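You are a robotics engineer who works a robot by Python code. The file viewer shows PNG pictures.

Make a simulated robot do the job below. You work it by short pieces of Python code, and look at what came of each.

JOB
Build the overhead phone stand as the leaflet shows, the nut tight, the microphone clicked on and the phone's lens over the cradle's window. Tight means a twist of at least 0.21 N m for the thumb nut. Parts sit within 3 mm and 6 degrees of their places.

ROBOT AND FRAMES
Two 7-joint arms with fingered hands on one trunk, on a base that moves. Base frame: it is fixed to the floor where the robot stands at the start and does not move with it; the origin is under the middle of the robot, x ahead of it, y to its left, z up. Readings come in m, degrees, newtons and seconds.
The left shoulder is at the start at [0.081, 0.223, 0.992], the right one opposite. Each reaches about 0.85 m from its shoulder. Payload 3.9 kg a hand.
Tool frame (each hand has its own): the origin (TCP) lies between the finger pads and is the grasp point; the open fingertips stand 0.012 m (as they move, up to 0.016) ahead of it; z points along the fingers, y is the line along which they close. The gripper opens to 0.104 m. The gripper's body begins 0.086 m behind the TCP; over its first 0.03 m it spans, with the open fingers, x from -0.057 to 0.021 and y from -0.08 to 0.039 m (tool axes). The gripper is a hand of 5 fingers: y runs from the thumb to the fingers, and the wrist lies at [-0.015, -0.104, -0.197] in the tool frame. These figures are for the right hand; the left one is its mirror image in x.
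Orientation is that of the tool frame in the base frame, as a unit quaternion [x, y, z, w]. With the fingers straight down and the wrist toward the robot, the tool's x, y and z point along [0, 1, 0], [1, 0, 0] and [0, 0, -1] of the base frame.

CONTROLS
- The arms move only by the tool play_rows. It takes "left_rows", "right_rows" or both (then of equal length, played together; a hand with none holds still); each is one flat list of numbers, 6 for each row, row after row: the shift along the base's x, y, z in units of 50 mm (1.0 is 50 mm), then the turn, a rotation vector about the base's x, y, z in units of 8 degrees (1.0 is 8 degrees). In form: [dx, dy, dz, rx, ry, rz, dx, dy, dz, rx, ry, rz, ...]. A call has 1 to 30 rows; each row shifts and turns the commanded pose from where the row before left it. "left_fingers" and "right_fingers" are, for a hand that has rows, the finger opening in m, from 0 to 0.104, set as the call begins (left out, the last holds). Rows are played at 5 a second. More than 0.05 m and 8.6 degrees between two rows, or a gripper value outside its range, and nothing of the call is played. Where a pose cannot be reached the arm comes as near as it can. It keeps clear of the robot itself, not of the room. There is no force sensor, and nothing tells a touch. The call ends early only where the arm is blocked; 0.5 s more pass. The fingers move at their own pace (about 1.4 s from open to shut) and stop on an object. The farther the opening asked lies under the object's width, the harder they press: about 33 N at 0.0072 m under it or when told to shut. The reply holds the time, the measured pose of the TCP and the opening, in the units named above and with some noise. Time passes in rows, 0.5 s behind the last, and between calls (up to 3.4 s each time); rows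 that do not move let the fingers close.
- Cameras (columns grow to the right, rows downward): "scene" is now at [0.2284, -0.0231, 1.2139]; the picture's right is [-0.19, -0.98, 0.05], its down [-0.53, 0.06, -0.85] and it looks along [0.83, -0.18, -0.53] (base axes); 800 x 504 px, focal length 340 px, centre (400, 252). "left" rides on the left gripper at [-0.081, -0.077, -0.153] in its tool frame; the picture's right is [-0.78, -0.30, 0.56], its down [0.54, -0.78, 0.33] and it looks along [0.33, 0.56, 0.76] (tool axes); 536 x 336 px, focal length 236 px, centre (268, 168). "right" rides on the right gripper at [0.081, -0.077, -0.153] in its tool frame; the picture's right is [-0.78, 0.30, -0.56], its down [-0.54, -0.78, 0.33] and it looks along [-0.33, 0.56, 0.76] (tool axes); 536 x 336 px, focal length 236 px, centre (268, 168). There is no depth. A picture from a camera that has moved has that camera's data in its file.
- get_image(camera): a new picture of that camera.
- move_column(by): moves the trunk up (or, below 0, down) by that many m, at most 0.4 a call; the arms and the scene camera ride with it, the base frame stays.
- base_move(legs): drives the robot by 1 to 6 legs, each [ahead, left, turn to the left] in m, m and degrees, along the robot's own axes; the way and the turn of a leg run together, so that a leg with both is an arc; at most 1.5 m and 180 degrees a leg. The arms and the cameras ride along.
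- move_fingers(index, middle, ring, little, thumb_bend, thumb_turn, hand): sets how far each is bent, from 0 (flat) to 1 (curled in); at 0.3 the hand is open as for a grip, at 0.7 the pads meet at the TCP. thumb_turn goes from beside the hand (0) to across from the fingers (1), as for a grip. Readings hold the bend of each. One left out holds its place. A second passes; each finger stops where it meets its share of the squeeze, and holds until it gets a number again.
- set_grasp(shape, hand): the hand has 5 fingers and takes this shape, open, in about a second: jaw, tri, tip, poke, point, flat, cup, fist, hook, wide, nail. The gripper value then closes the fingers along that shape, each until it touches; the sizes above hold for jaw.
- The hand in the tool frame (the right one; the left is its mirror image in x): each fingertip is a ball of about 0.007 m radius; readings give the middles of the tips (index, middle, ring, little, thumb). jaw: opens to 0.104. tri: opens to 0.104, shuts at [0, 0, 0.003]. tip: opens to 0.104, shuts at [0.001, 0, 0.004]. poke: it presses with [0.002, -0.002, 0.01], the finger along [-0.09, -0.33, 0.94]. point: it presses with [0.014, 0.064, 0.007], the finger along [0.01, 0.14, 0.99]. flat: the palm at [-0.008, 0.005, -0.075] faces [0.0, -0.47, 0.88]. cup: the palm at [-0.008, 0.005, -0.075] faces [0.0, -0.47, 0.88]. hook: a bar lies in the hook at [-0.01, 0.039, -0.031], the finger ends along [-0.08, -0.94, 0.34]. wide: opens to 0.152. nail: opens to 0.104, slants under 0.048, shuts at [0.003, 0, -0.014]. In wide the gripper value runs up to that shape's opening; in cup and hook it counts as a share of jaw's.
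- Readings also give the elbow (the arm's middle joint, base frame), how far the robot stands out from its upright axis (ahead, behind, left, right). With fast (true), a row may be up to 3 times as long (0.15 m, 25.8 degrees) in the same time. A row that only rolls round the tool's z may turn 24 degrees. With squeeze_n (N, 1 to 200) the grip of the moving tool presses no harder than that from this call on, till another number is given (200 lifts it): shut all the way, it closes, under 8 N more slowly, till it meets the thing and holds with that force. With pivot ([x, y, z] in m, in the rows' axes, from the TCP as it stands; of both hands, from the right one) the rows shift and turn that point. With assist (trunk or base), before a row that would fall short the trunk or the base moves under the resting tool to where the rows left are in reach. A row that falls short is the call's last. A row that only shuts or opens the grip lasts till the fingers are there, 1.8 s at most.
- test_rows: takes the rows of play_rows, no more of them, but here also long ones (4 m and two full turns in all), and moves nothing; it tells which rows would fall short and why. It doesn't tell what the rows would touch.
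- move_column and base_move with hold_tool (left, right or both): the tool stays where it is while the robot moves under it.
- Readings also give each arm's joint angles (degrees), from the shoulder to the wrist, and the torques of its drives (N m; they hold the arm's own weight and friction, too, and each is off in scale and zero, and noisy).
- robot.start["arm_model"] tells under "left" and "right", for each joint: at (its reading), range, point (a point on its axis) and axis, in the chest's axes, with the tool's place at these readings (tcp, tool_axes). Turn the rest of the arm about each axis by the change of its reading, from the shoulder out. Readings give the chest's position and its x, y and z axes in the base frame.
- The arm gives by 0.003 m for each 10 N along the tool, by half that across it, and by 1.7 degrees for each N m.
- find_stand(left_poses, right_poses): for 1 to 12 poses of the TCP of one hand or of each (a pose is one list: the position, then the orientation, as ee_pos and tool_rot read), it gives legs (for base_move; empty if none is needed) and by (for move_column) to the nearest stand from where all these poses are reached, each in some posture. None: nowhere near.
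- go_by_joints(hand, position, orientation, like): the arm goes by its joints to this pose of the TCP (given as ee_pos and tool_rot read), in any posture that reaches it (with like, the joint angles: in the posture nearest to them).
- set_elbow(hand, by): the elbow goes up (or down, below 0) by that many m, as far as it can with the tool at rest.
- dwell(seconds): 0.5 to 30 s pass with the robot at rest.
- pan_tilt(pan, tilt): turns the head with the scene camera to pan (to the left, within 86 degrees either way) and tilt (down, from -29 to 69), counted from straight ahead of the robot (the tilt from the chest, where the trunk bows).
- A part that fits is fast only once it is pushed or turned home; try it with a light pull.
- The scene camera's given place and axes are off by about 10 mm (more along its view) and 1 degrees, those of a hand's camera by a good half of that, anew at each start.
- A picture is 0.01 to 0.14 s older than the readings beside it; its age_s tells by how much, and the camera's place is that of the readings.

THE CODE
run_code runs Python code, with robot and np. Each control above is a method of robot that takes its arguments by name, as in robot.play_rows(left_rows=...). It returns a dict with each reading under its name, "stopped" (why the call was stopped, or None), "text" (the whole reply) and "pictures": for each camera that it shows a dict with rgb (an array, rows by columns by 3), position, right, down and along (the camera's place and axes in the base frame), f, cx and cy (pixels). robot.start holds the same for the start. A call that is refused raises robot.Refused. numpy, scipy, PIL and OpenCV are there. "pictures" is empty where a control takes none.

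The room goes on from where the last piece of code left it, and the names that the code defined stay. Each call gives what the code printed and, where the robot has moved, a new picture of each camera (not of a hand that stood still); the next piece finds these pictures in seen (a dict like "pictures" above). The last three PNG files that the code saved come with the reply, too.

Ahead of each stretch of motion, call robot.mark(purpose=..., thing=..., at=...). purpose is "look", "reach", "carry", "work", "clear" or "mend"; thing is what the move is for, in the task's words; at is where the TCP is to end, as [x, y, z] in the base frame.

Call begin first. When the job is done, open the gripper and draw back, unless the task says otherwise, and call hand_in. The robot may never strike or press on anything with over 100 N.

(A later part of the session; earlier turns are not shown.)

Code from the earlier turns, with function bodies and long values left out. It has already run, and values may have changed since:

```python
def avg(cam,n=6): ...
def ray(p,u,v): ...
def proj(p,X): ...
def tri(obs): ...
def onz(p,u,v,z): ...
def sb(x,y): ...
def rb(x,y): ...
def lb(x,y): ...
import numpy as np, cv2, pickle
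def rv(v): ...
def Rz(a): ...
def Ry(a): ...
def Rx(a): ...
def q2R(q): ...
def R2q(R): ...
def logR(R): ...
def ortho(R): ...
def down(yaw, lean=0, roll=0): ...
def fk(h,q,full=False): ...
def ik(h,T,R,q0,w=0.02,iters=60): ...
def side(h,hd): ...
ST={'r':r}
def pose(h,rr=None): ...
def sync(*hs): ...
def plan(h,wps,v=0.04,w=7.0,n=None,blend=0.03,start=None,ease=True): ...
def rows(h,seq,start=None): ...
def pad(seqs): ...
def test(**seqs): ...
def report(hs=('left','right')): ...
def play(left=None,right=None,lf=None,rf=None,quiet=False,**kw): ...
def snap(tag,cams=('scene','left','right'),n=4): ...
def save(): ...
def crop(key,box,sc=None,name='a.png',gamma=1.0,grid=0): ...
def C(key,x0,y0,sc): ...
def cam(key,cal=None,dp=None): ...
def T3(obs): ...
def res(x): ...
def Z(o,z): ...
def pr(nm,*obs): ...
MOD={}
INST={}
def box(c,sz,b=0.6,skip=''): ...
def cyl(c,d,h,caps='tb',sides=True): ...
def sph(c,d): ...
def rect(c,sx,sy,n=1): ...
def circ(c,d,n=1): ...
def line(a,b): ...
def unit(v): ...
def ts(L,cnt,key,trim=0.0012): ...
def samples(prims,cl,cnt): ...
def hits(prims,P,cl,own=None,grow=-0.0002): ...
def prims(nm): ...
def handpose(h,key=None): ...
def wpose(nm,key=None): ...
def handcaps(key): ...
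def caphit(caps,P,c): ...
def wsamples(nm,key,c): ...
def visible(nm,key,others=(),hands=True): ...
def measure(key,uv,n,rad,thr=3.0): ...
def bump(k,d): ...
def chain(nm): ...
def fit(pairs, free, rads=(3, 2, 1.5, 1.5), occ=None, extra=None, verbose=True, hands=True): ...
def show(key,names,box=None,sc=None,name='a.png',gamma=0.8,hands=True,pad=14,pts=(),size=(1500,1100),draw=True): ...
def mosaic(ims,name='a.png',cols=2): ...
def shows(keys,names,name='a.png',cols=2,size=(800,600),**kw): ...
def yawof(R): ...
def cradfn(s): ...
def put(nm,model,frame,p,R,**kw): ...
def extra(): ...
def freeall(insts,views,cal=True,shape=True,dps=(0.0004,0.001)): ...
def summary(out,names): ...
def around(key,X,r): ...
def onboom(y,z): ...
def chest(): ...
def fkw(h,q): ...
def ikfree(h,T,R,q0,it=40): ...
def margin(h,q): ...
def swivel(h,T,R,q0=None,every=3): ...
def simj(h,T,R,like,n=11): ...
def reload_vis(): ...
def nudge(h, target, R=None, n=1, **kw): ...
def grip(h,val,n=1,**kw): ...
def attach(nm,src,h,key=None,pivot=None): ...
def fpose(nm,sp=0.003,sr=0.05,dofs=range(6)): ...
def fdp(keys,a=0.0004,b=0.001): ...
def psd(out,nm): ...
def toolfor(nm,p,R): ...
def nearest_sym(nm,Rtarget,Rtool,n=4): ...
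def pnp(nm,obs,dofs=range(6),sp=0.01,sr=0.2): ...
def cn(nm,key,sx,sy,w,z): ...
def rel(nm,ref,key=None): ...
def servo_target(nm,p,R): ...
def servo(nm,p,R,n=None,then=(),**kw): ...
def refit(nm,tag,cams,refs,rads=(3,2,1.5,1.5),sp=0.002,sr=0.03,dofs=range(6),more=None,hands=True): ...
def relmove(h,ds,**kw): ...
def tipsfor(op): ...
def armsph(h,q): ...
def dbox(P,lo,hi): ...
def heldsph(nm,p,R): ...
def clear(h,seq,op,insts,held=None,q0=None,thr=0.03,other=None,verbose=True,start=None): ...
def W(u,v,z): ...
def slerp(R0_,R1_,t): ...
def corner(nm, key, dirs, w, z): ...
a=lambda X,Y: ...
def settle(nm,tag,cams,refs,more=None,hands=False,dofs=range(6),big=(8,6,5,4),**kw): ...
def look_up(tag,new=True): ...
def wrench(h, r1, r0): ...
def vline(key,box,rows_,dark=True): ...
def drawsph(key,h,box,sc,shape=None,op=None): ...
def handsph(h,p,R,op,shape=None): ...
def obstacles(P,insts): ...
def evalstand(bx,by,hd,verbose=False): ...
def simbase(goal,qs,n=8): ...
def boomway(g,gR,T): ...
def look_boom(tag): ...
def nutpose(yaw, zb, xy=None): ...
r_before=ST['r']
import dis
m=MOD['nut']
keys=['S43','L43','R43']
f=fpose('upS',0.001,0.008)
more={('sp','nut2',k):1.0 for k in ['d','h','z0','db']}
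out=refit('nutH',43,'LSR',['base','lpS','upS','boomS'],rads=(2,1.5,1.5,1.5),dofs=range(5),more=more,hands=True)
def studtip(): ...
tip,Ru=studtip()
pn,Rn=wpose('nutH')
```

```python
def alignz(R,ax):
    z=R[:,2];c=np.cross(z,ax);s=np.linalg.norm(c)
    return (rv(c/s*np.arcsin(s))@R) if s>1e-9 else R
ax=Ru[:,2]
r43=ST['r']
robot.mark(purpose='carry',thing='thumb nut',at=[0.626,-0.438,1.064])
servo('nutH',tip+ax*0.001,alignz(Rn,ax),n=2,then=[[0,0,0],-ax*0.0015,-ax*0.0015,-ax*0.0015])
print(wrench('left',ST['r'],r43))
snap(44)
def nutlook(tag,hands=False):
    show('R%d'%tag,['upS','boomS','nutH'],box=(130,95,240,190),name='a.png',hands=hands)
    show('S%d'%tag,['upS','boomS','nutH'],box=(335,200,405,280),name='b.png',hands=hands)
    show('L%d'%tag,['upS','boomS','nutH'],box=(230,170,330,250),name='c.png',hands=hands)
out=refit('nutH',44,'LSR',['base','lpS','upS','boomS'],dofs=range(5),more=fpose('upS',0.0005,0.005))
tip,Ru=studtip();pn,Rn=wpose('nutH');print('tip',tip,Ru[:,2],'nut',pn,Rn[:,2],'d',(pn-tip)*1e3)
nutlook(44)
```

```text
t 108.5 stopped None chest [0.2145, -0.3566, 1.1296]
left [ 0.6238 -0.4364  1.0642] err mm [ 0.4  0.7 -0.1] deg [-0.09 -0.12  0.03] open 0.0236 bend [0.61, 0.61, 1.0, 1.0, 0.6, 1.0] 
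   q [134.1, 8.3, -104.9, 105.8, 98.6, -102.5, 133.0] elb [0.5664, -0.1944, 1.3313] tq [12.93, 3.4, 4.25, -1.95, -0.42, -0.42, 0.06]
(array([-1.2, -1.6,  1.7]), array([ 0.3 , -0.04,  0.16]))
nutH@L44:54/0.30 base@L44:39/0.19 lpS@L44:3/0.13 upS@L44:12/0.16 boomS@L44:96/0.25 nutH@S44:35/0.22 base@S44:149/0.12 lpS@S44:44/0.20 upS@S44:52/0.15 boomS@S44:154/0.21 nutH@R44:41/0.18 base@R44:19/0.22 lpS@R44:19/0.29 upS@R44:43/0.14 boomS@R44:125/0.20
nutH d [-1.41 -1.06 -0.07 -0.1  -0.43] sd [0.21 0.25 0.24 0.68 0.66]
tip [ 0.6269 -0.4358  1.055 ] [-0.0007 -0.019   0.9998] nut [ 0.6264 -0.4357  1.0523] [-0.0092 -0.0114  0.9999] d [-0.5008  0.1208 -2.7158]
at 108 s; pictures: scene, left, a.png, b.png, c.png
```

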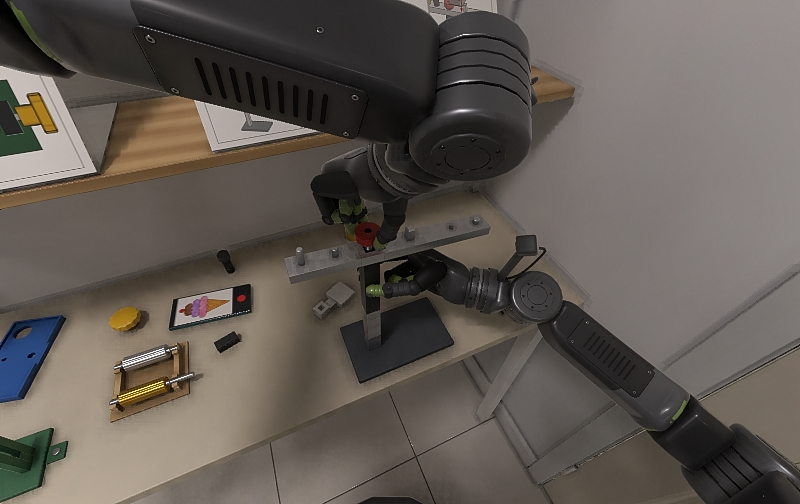

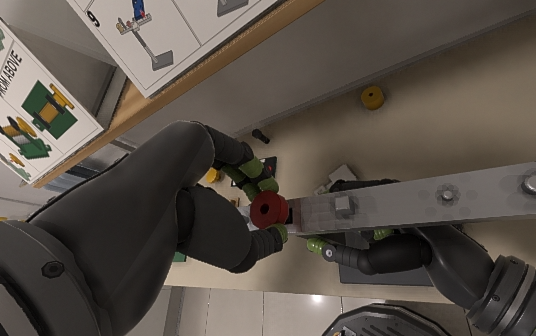

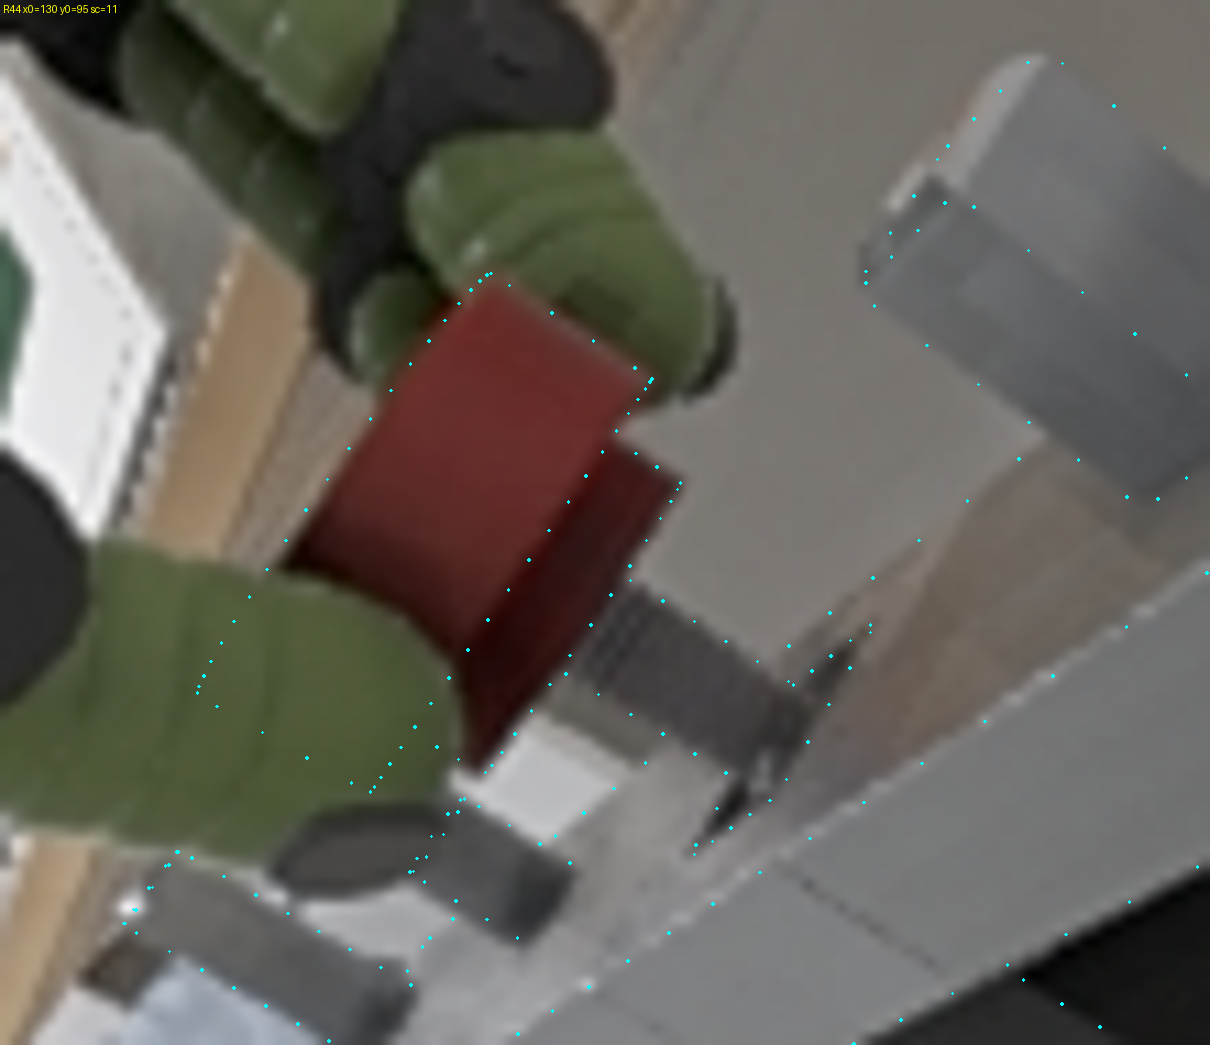

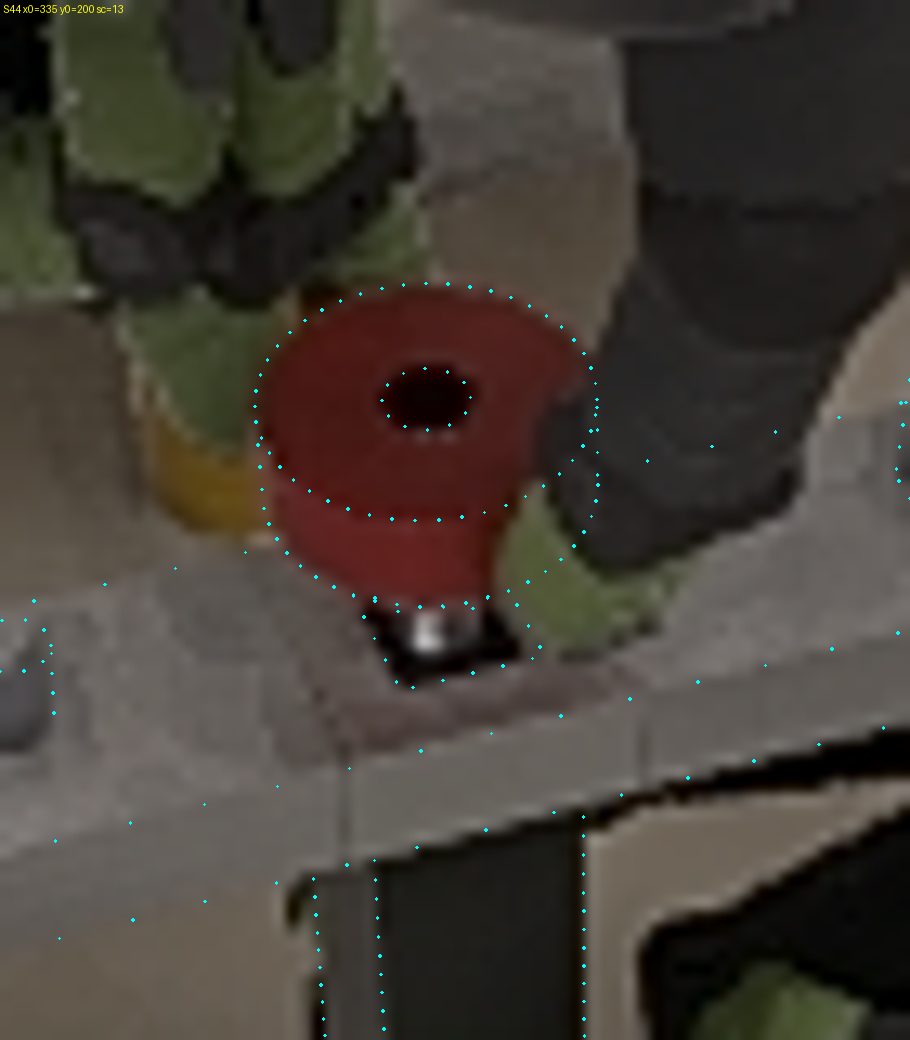

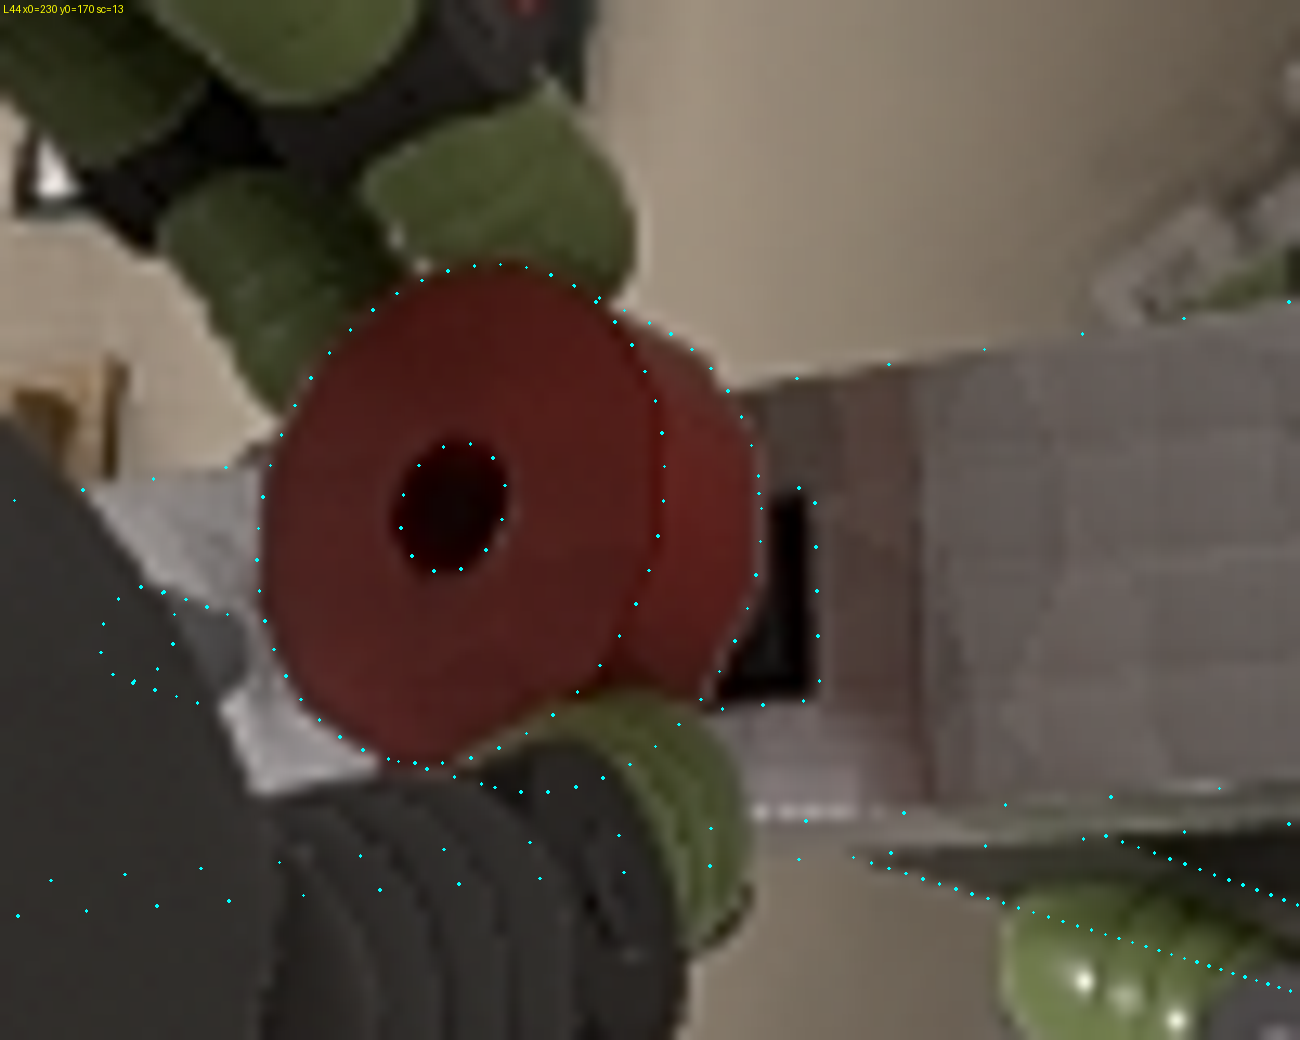

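```python
ax=Ru[:,2];r44=ST['r']
relmove('left',[-ax*0.0015]*3)
print(wrench('left',ST['r'],r44))
snap(45)
def nutfit(tag,hands=True):
    global tip,Ru,pn,Rn
    out=refit('nutH',tag,'LSR',['base','lpS','upS','boomS'],dofs=range(5),more=fpose('upS',0.0005,0.005),hands=hands,rads=(4,3,2,1.5,1.5))
    tip,Ru=studtip();pn,Rn=wpose('nutH');print('tip',tip,Ru[:,2],'nut',pn,Rn[:,2],'d',(pn-tip)*1e3,'in tool',INST['nutH']['p'])
nutfit(45)
nutlook(45)
```

```text
t 109.6 stopped None chest [0.2146, -0.3566, 1.1296]
left [ 0.6247 -0.4355  1.0601] err mm [1.3 1.5 0.3] deg [-0.13  0.03  0.13] open 0.0244 bend [0.62, 0.61, 1.0, 1.0, 0.6, 1.0] 
   q [133.5, 8.4, -105.3, 106.4, 98.2, -102.1, 133.6] elb [0.5666, -0.1941, 1.3284] tq [13.11, 2.74, 4.04, -1.76, -0.33, -0.58, 0.05]
(array([ 0.7, -0.1,  0.3]), array([-0.14,  0.13, -0.06]))
nutH@L45:51/0.29 base@L45:40/0.25 lpS@L45:2/0.13 upS@L45:16/0.14 boomS@L45:91/0.26 nutH@S45:34/0.28 base@S45:150/0.12 lpS@S45:42/0.20 upS@S45:58/0.21 boomS@S45:145/0.20 nutH@R45:41/0.22 base@R45:19/0.24 lpS@R45:20/0.21 upS@R45:38/0.16 boomS@R45:114/0.19
nutH d [ 0.25 -0.91  1.34 -0.58 -0.32] sd [0.21 0.25 0.24 0.76 0.69]
tip [ 0.6267 -0.4355  1.0552] [-0.0016 -0.0176  0.9998] nut [ 0.6265 -0.435   1.0468] [-0.018  -0.0109  0.9998] d [-0.2331  0.5131 -8.3683] in tool [-0.0008  0.0011  0.0134]
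at 110 s; pictures: scene, left, a.png, b.png, c.png
```

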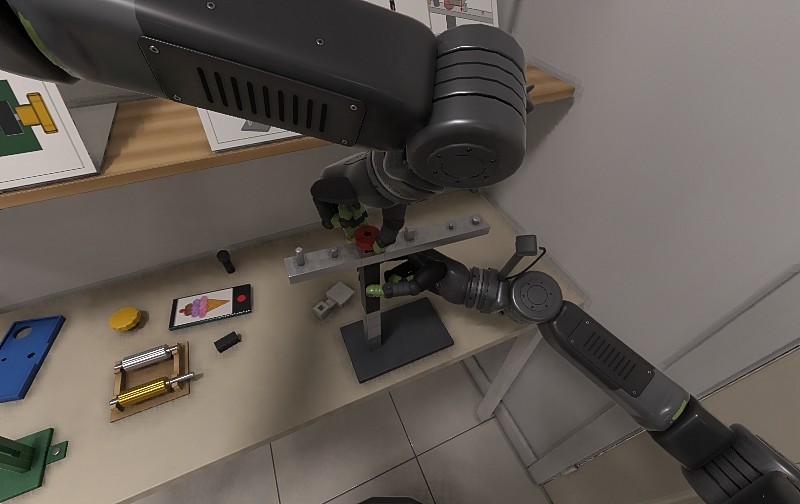

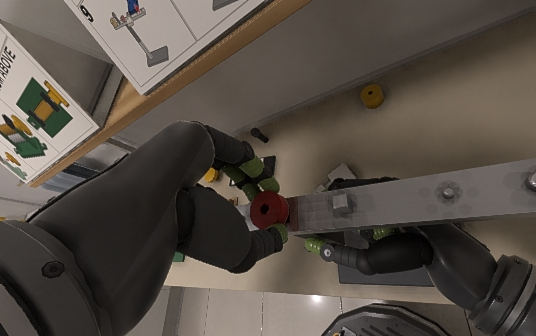

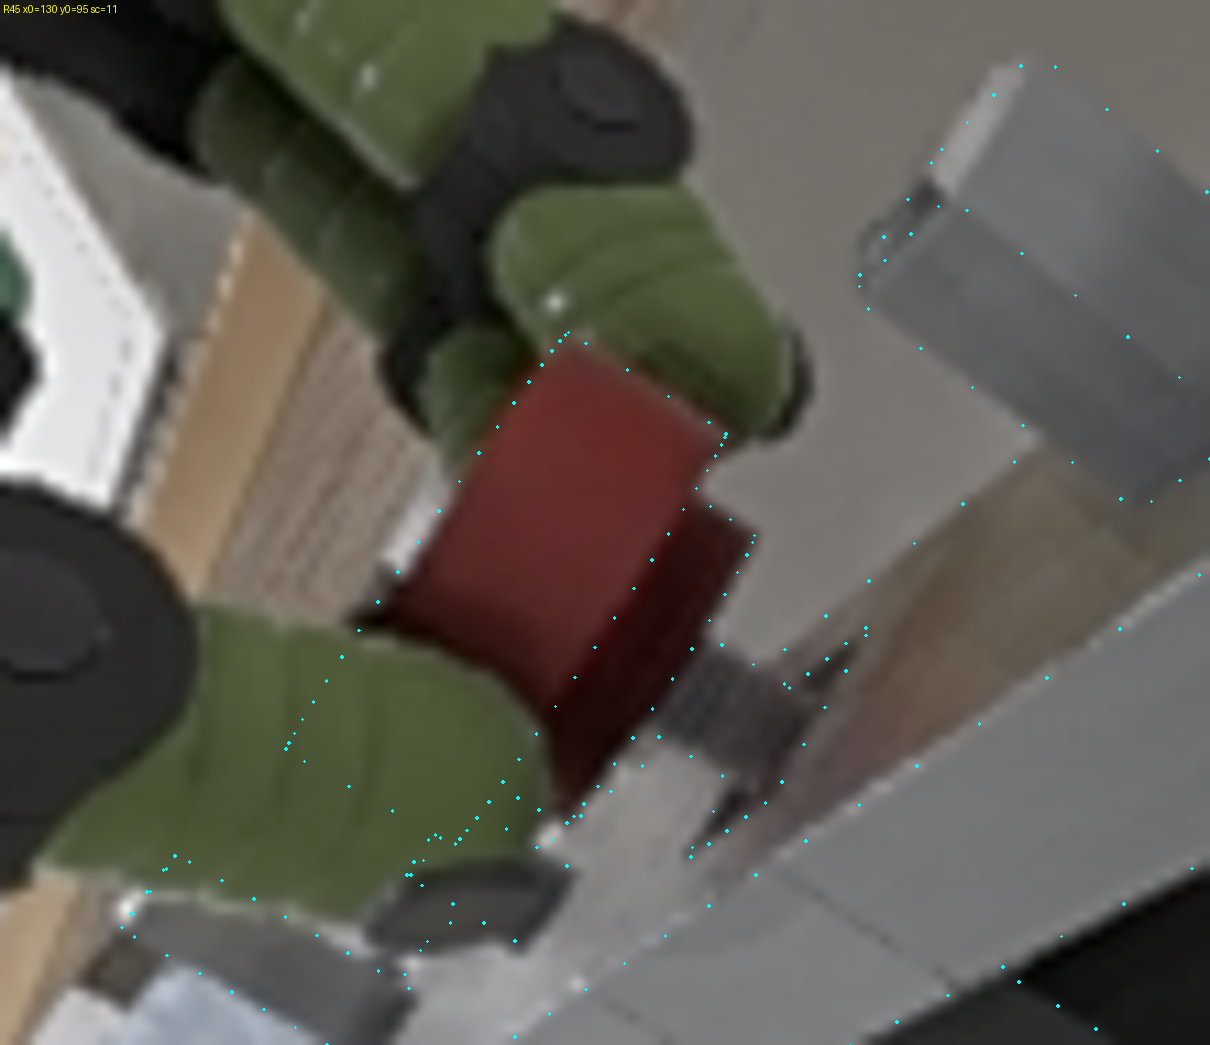

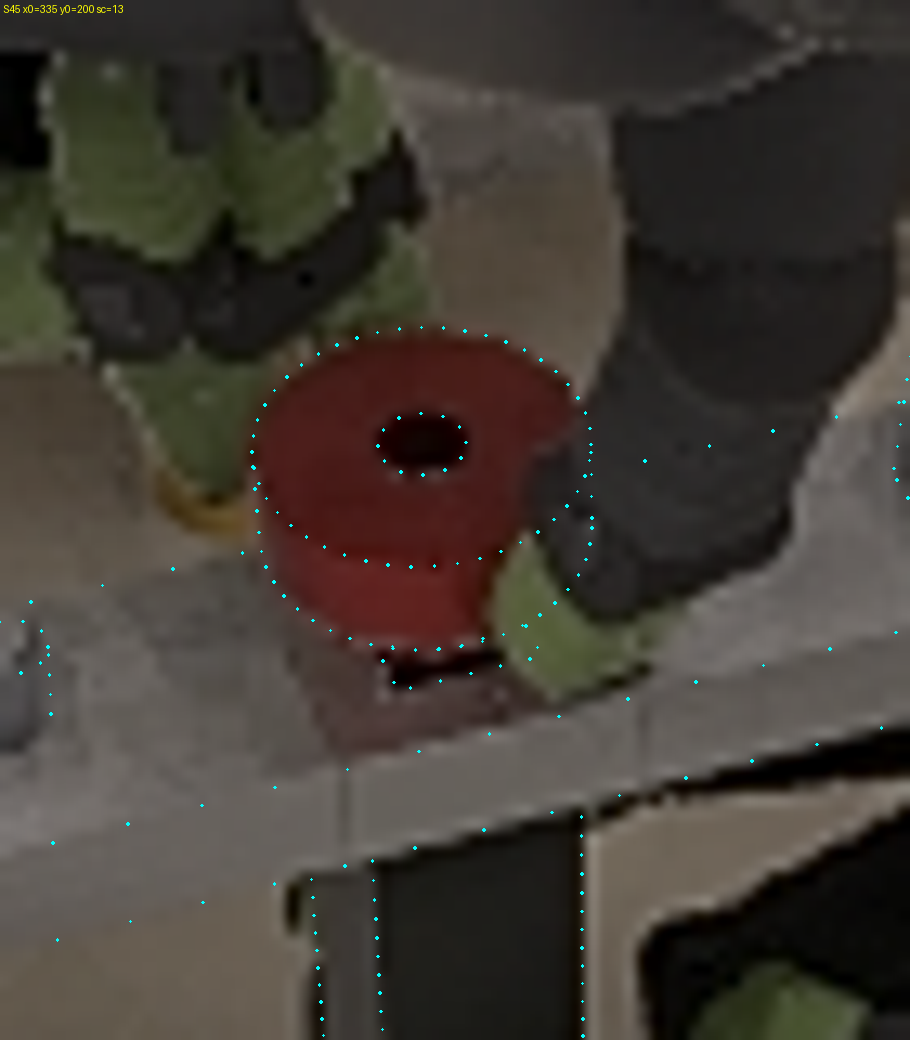

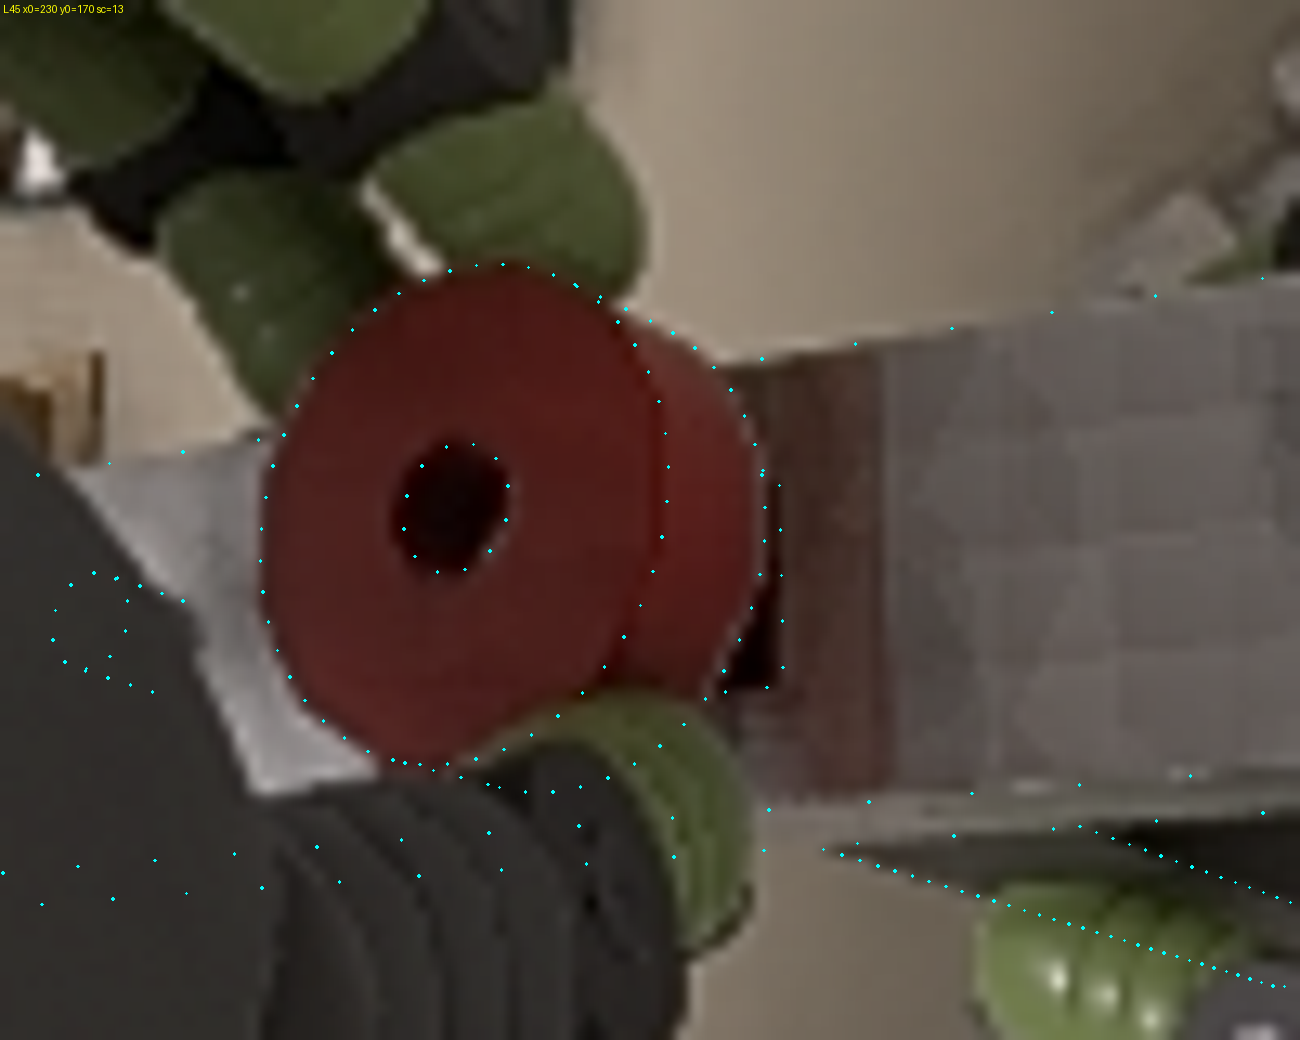

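```python
ax=Ru[:,2];r45=ST['r']
relmove('left',[-ax*0.0015+[-0.0002,-0.0003,0]]*3)
print(wrench('left',ST['r'],r45))
snap(46);nutfit(46);nutlook(46)
```

```text
t 110.8 stopped None chest [0.2143, -0.3566, 1.1296]
left [ 0.6225 -0.4379  1.0549] err mm [-0.3 -0.  -0.4] deg [-0.09 -0.12 -0.03] open 0.0244 bend [0.61, 0.61, 1.0, 1.0, 0.6, 1.0] 
   q [133.2, 8.1, -105.4, 106.6, 97.9, -101.9, 134.1] elb [0.568, -0.1973, 1.3251] tq [13.08, 3.23, 3.99, -1.43, -0.04, -0.31, 0.07]
(array([ 0.6, -0.6,  0.8]), array([ 0.26, -0.14,  0.05]))
nutH@L46:52/0.30 base@L46:40/0.19 lpS@L46:3/0.14 upS@L46:13/0.12 boomS@L46:86/0.25 nutH@S46:34/0.18 base@S46:149/0.11 lpS@S46:44/0.22 upS@S46:57/0.15 boomS@S46:137/0.17 nutH@R46:40/0.26 base@R46:19/0.37 lpS@R46:19/0.36 upS@R46:32/0.12 boomS@R46:103/0.28
nutH d [ 0.79  2.44 -1.32 -0.19  0.37] sd [0.22 0.26 0.24 0.72 0.7 ]
tip [ 0.6257 -0.4356  1.0551] [-0.0078 -0.0182  0.9998] nut [ 0.626  -0.4355  1.0431] [-0.0203 -0.0188  0.9996] d [  0.3334   0.1429 -12.0552] in tool [0.0001 0.0036 0.012 ]
at 111 s; pictures: scene, left, a.png, b.png, c.png
```

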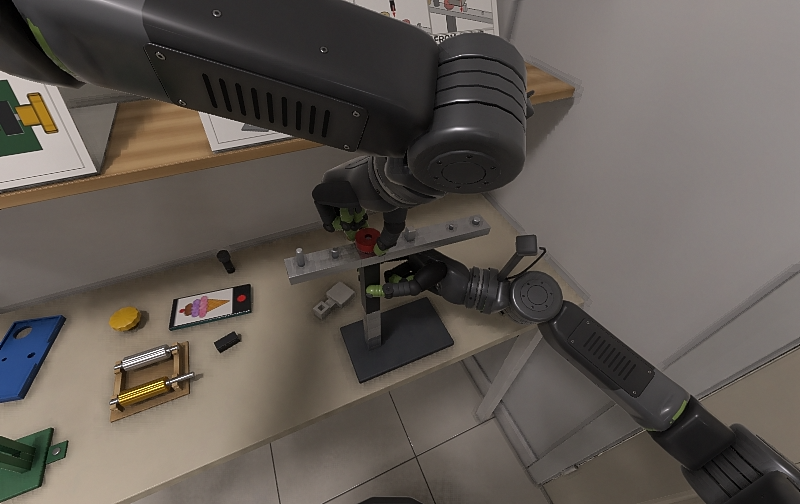

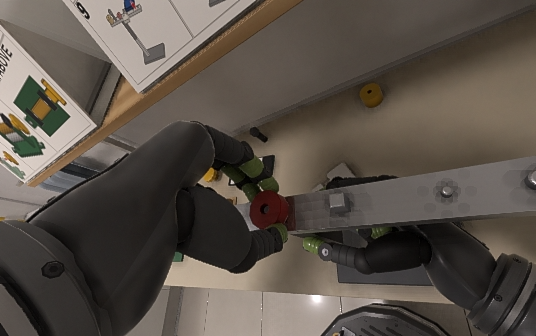

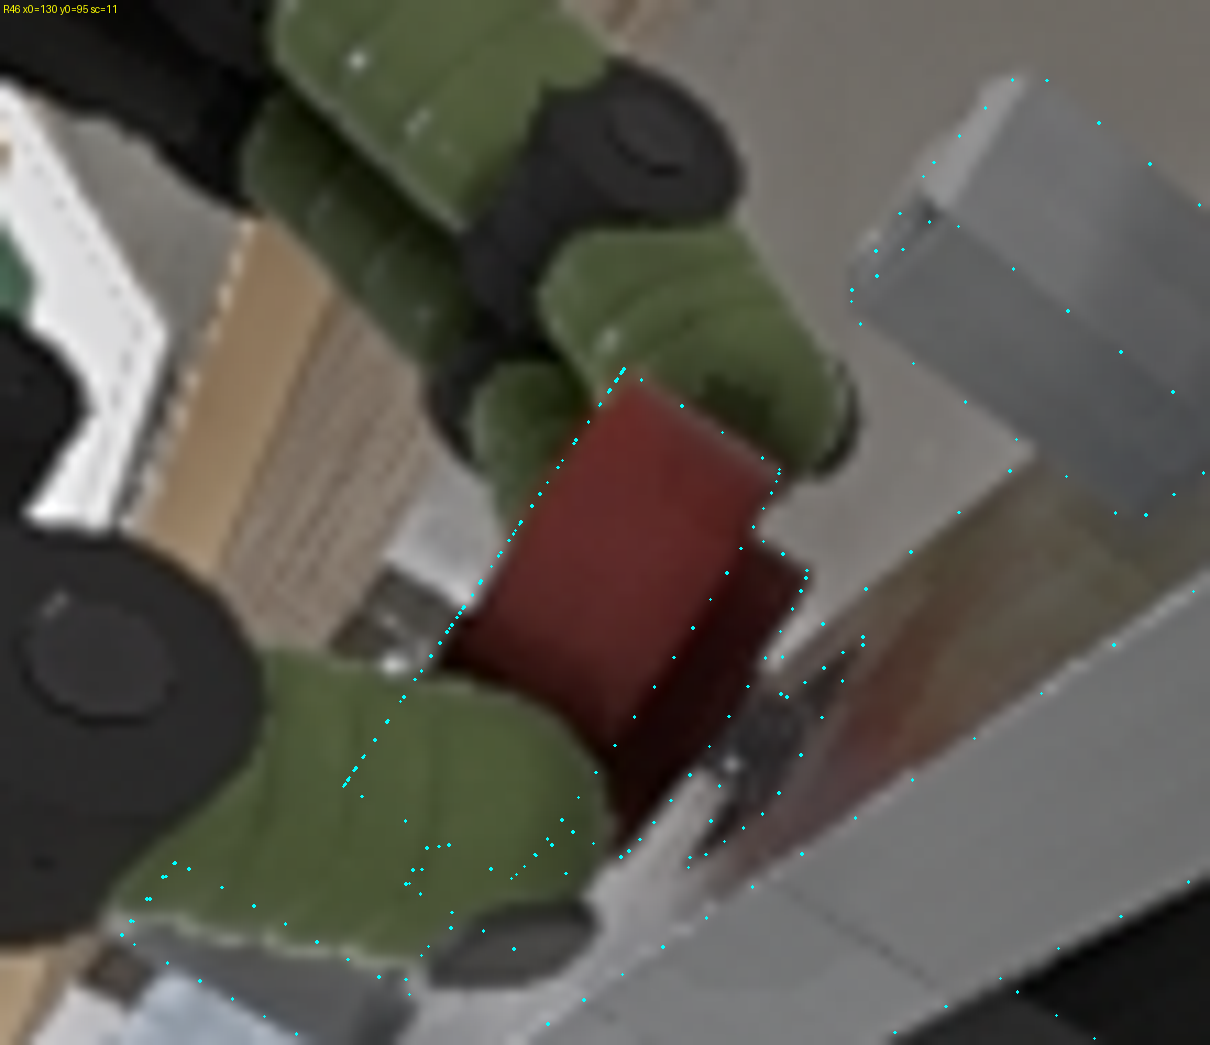

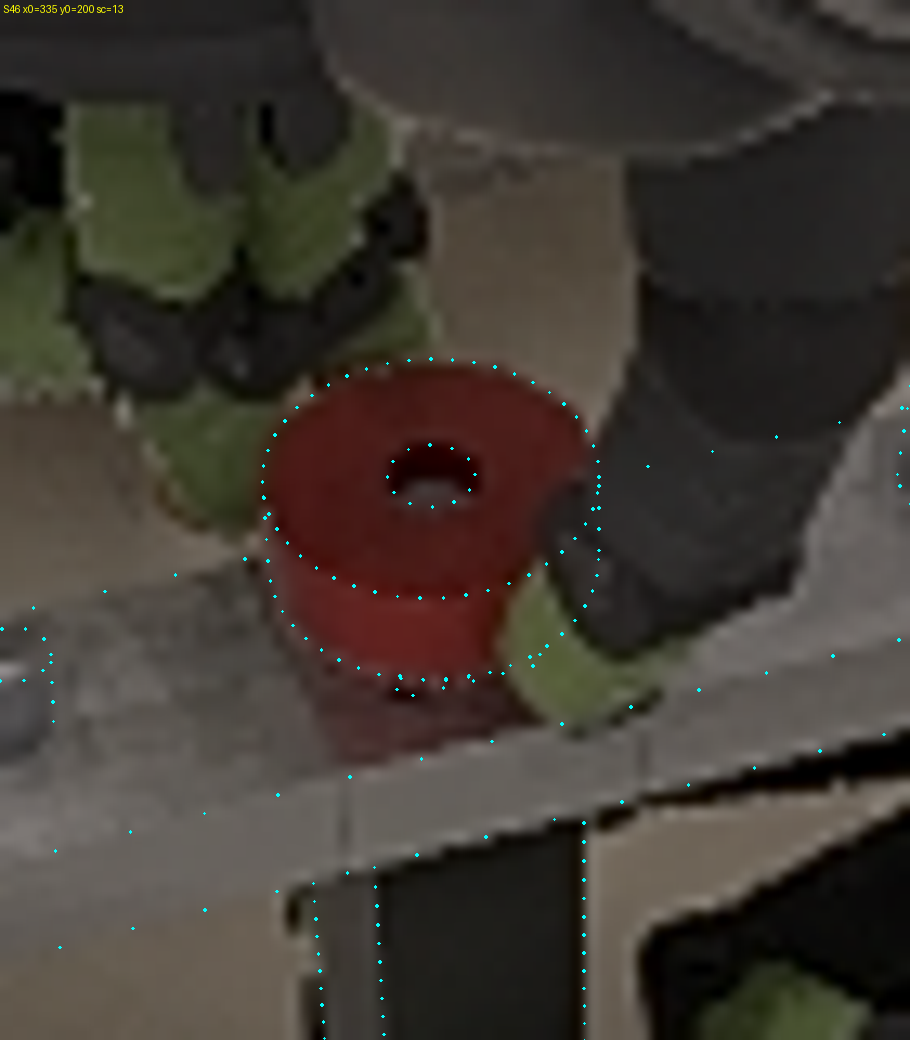

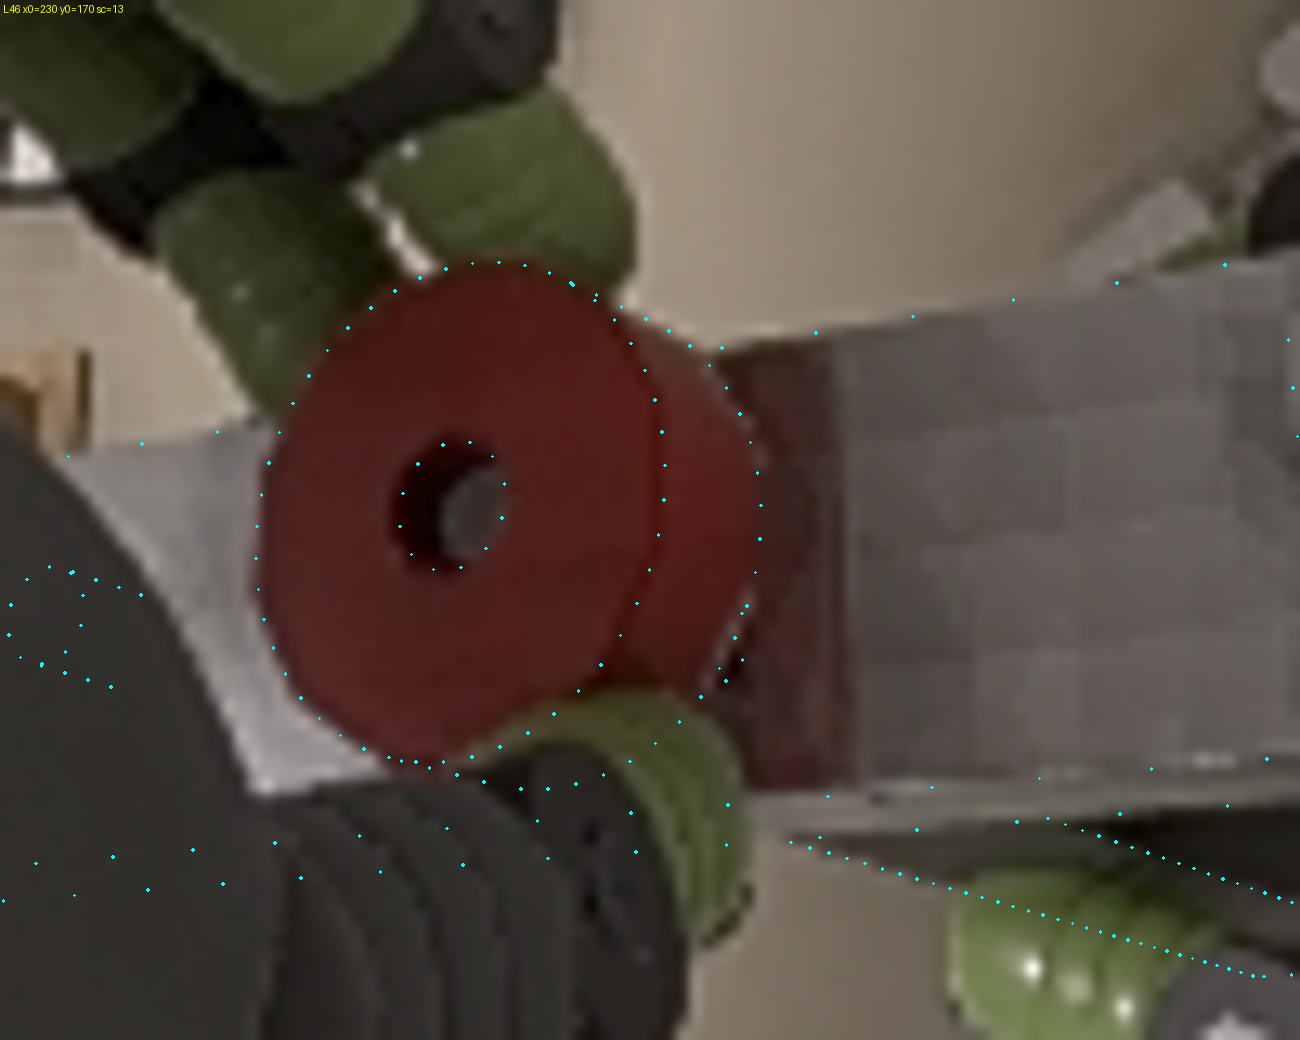

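```python
ax=Ru[:,2];r46=ST['r']
relmove('left',[-ax*0.0016+[0.0002,0.0001,0]]*2)
print(wrench('left',ST['r'],r46),wrench('right',ST['r'],r46))
snap(47);nutfit(47);nutlook(47)
```

```text
t 111.7 stopped None chest [0.2141, -0.3569, 1.128]
left [ 0.6246 -0.4361  1.0548] err mm [1.4 1.5 2.7] deg [-0.1  -0.38  0.12] open 0.0247 bend [0.61, 0.61, 1.0, 1.0, 0.6, 1.0] 
   q [133.1, 8.2, -105.5, 106.6, 97.7, -101.9, 134.2] elb [0.5692, -0.1937, 1.3296] tq [11.06, 2.75, 2.92, -0.87, 0.26, -0.01, -0.01]
(array([-0.8,  0.1,  4.8]), array([-0.07, -0.04,  0.01])) (array([ 0.9, -0.5, -0.9]), array([ 0.08,  0.02, -0.01]))
nutH@L47:52/0.24 base@L47:39/0.21 lpS@L47:3/0.26 upS@L47:12/0.11 boomS@L47:84/0.29 nutH@S47:32/0.25 base@S47:148/0.11 lpS@S47:44/0.20 upS@S47:57/0.16 boomS@S47:137/0.21 nutH@R47:38/0.24 base@R47:19/0.29 lpS@R47:18/0.33 upS@R47:32/0.16 boomS@R47:108/0.23
nutH d [-0.97 -2.38 -0.05  0.59  0.35] sd [0.22 0.26 0.25 0.76 0.72]
tip [ 0.6261 -0.4356  1.055 ] [-0.0054 -0.0179  0.9998] nut [ 0.6265 -0.4357  1.0429] [-0.0128 -0.0187  0.9997] d [  0.3492  -0.0955 -12.108 ] in tool [-0.0009  0.0011  0.012 ]
at 112 s; pictures: scene, a.png, b.png, c.png
```

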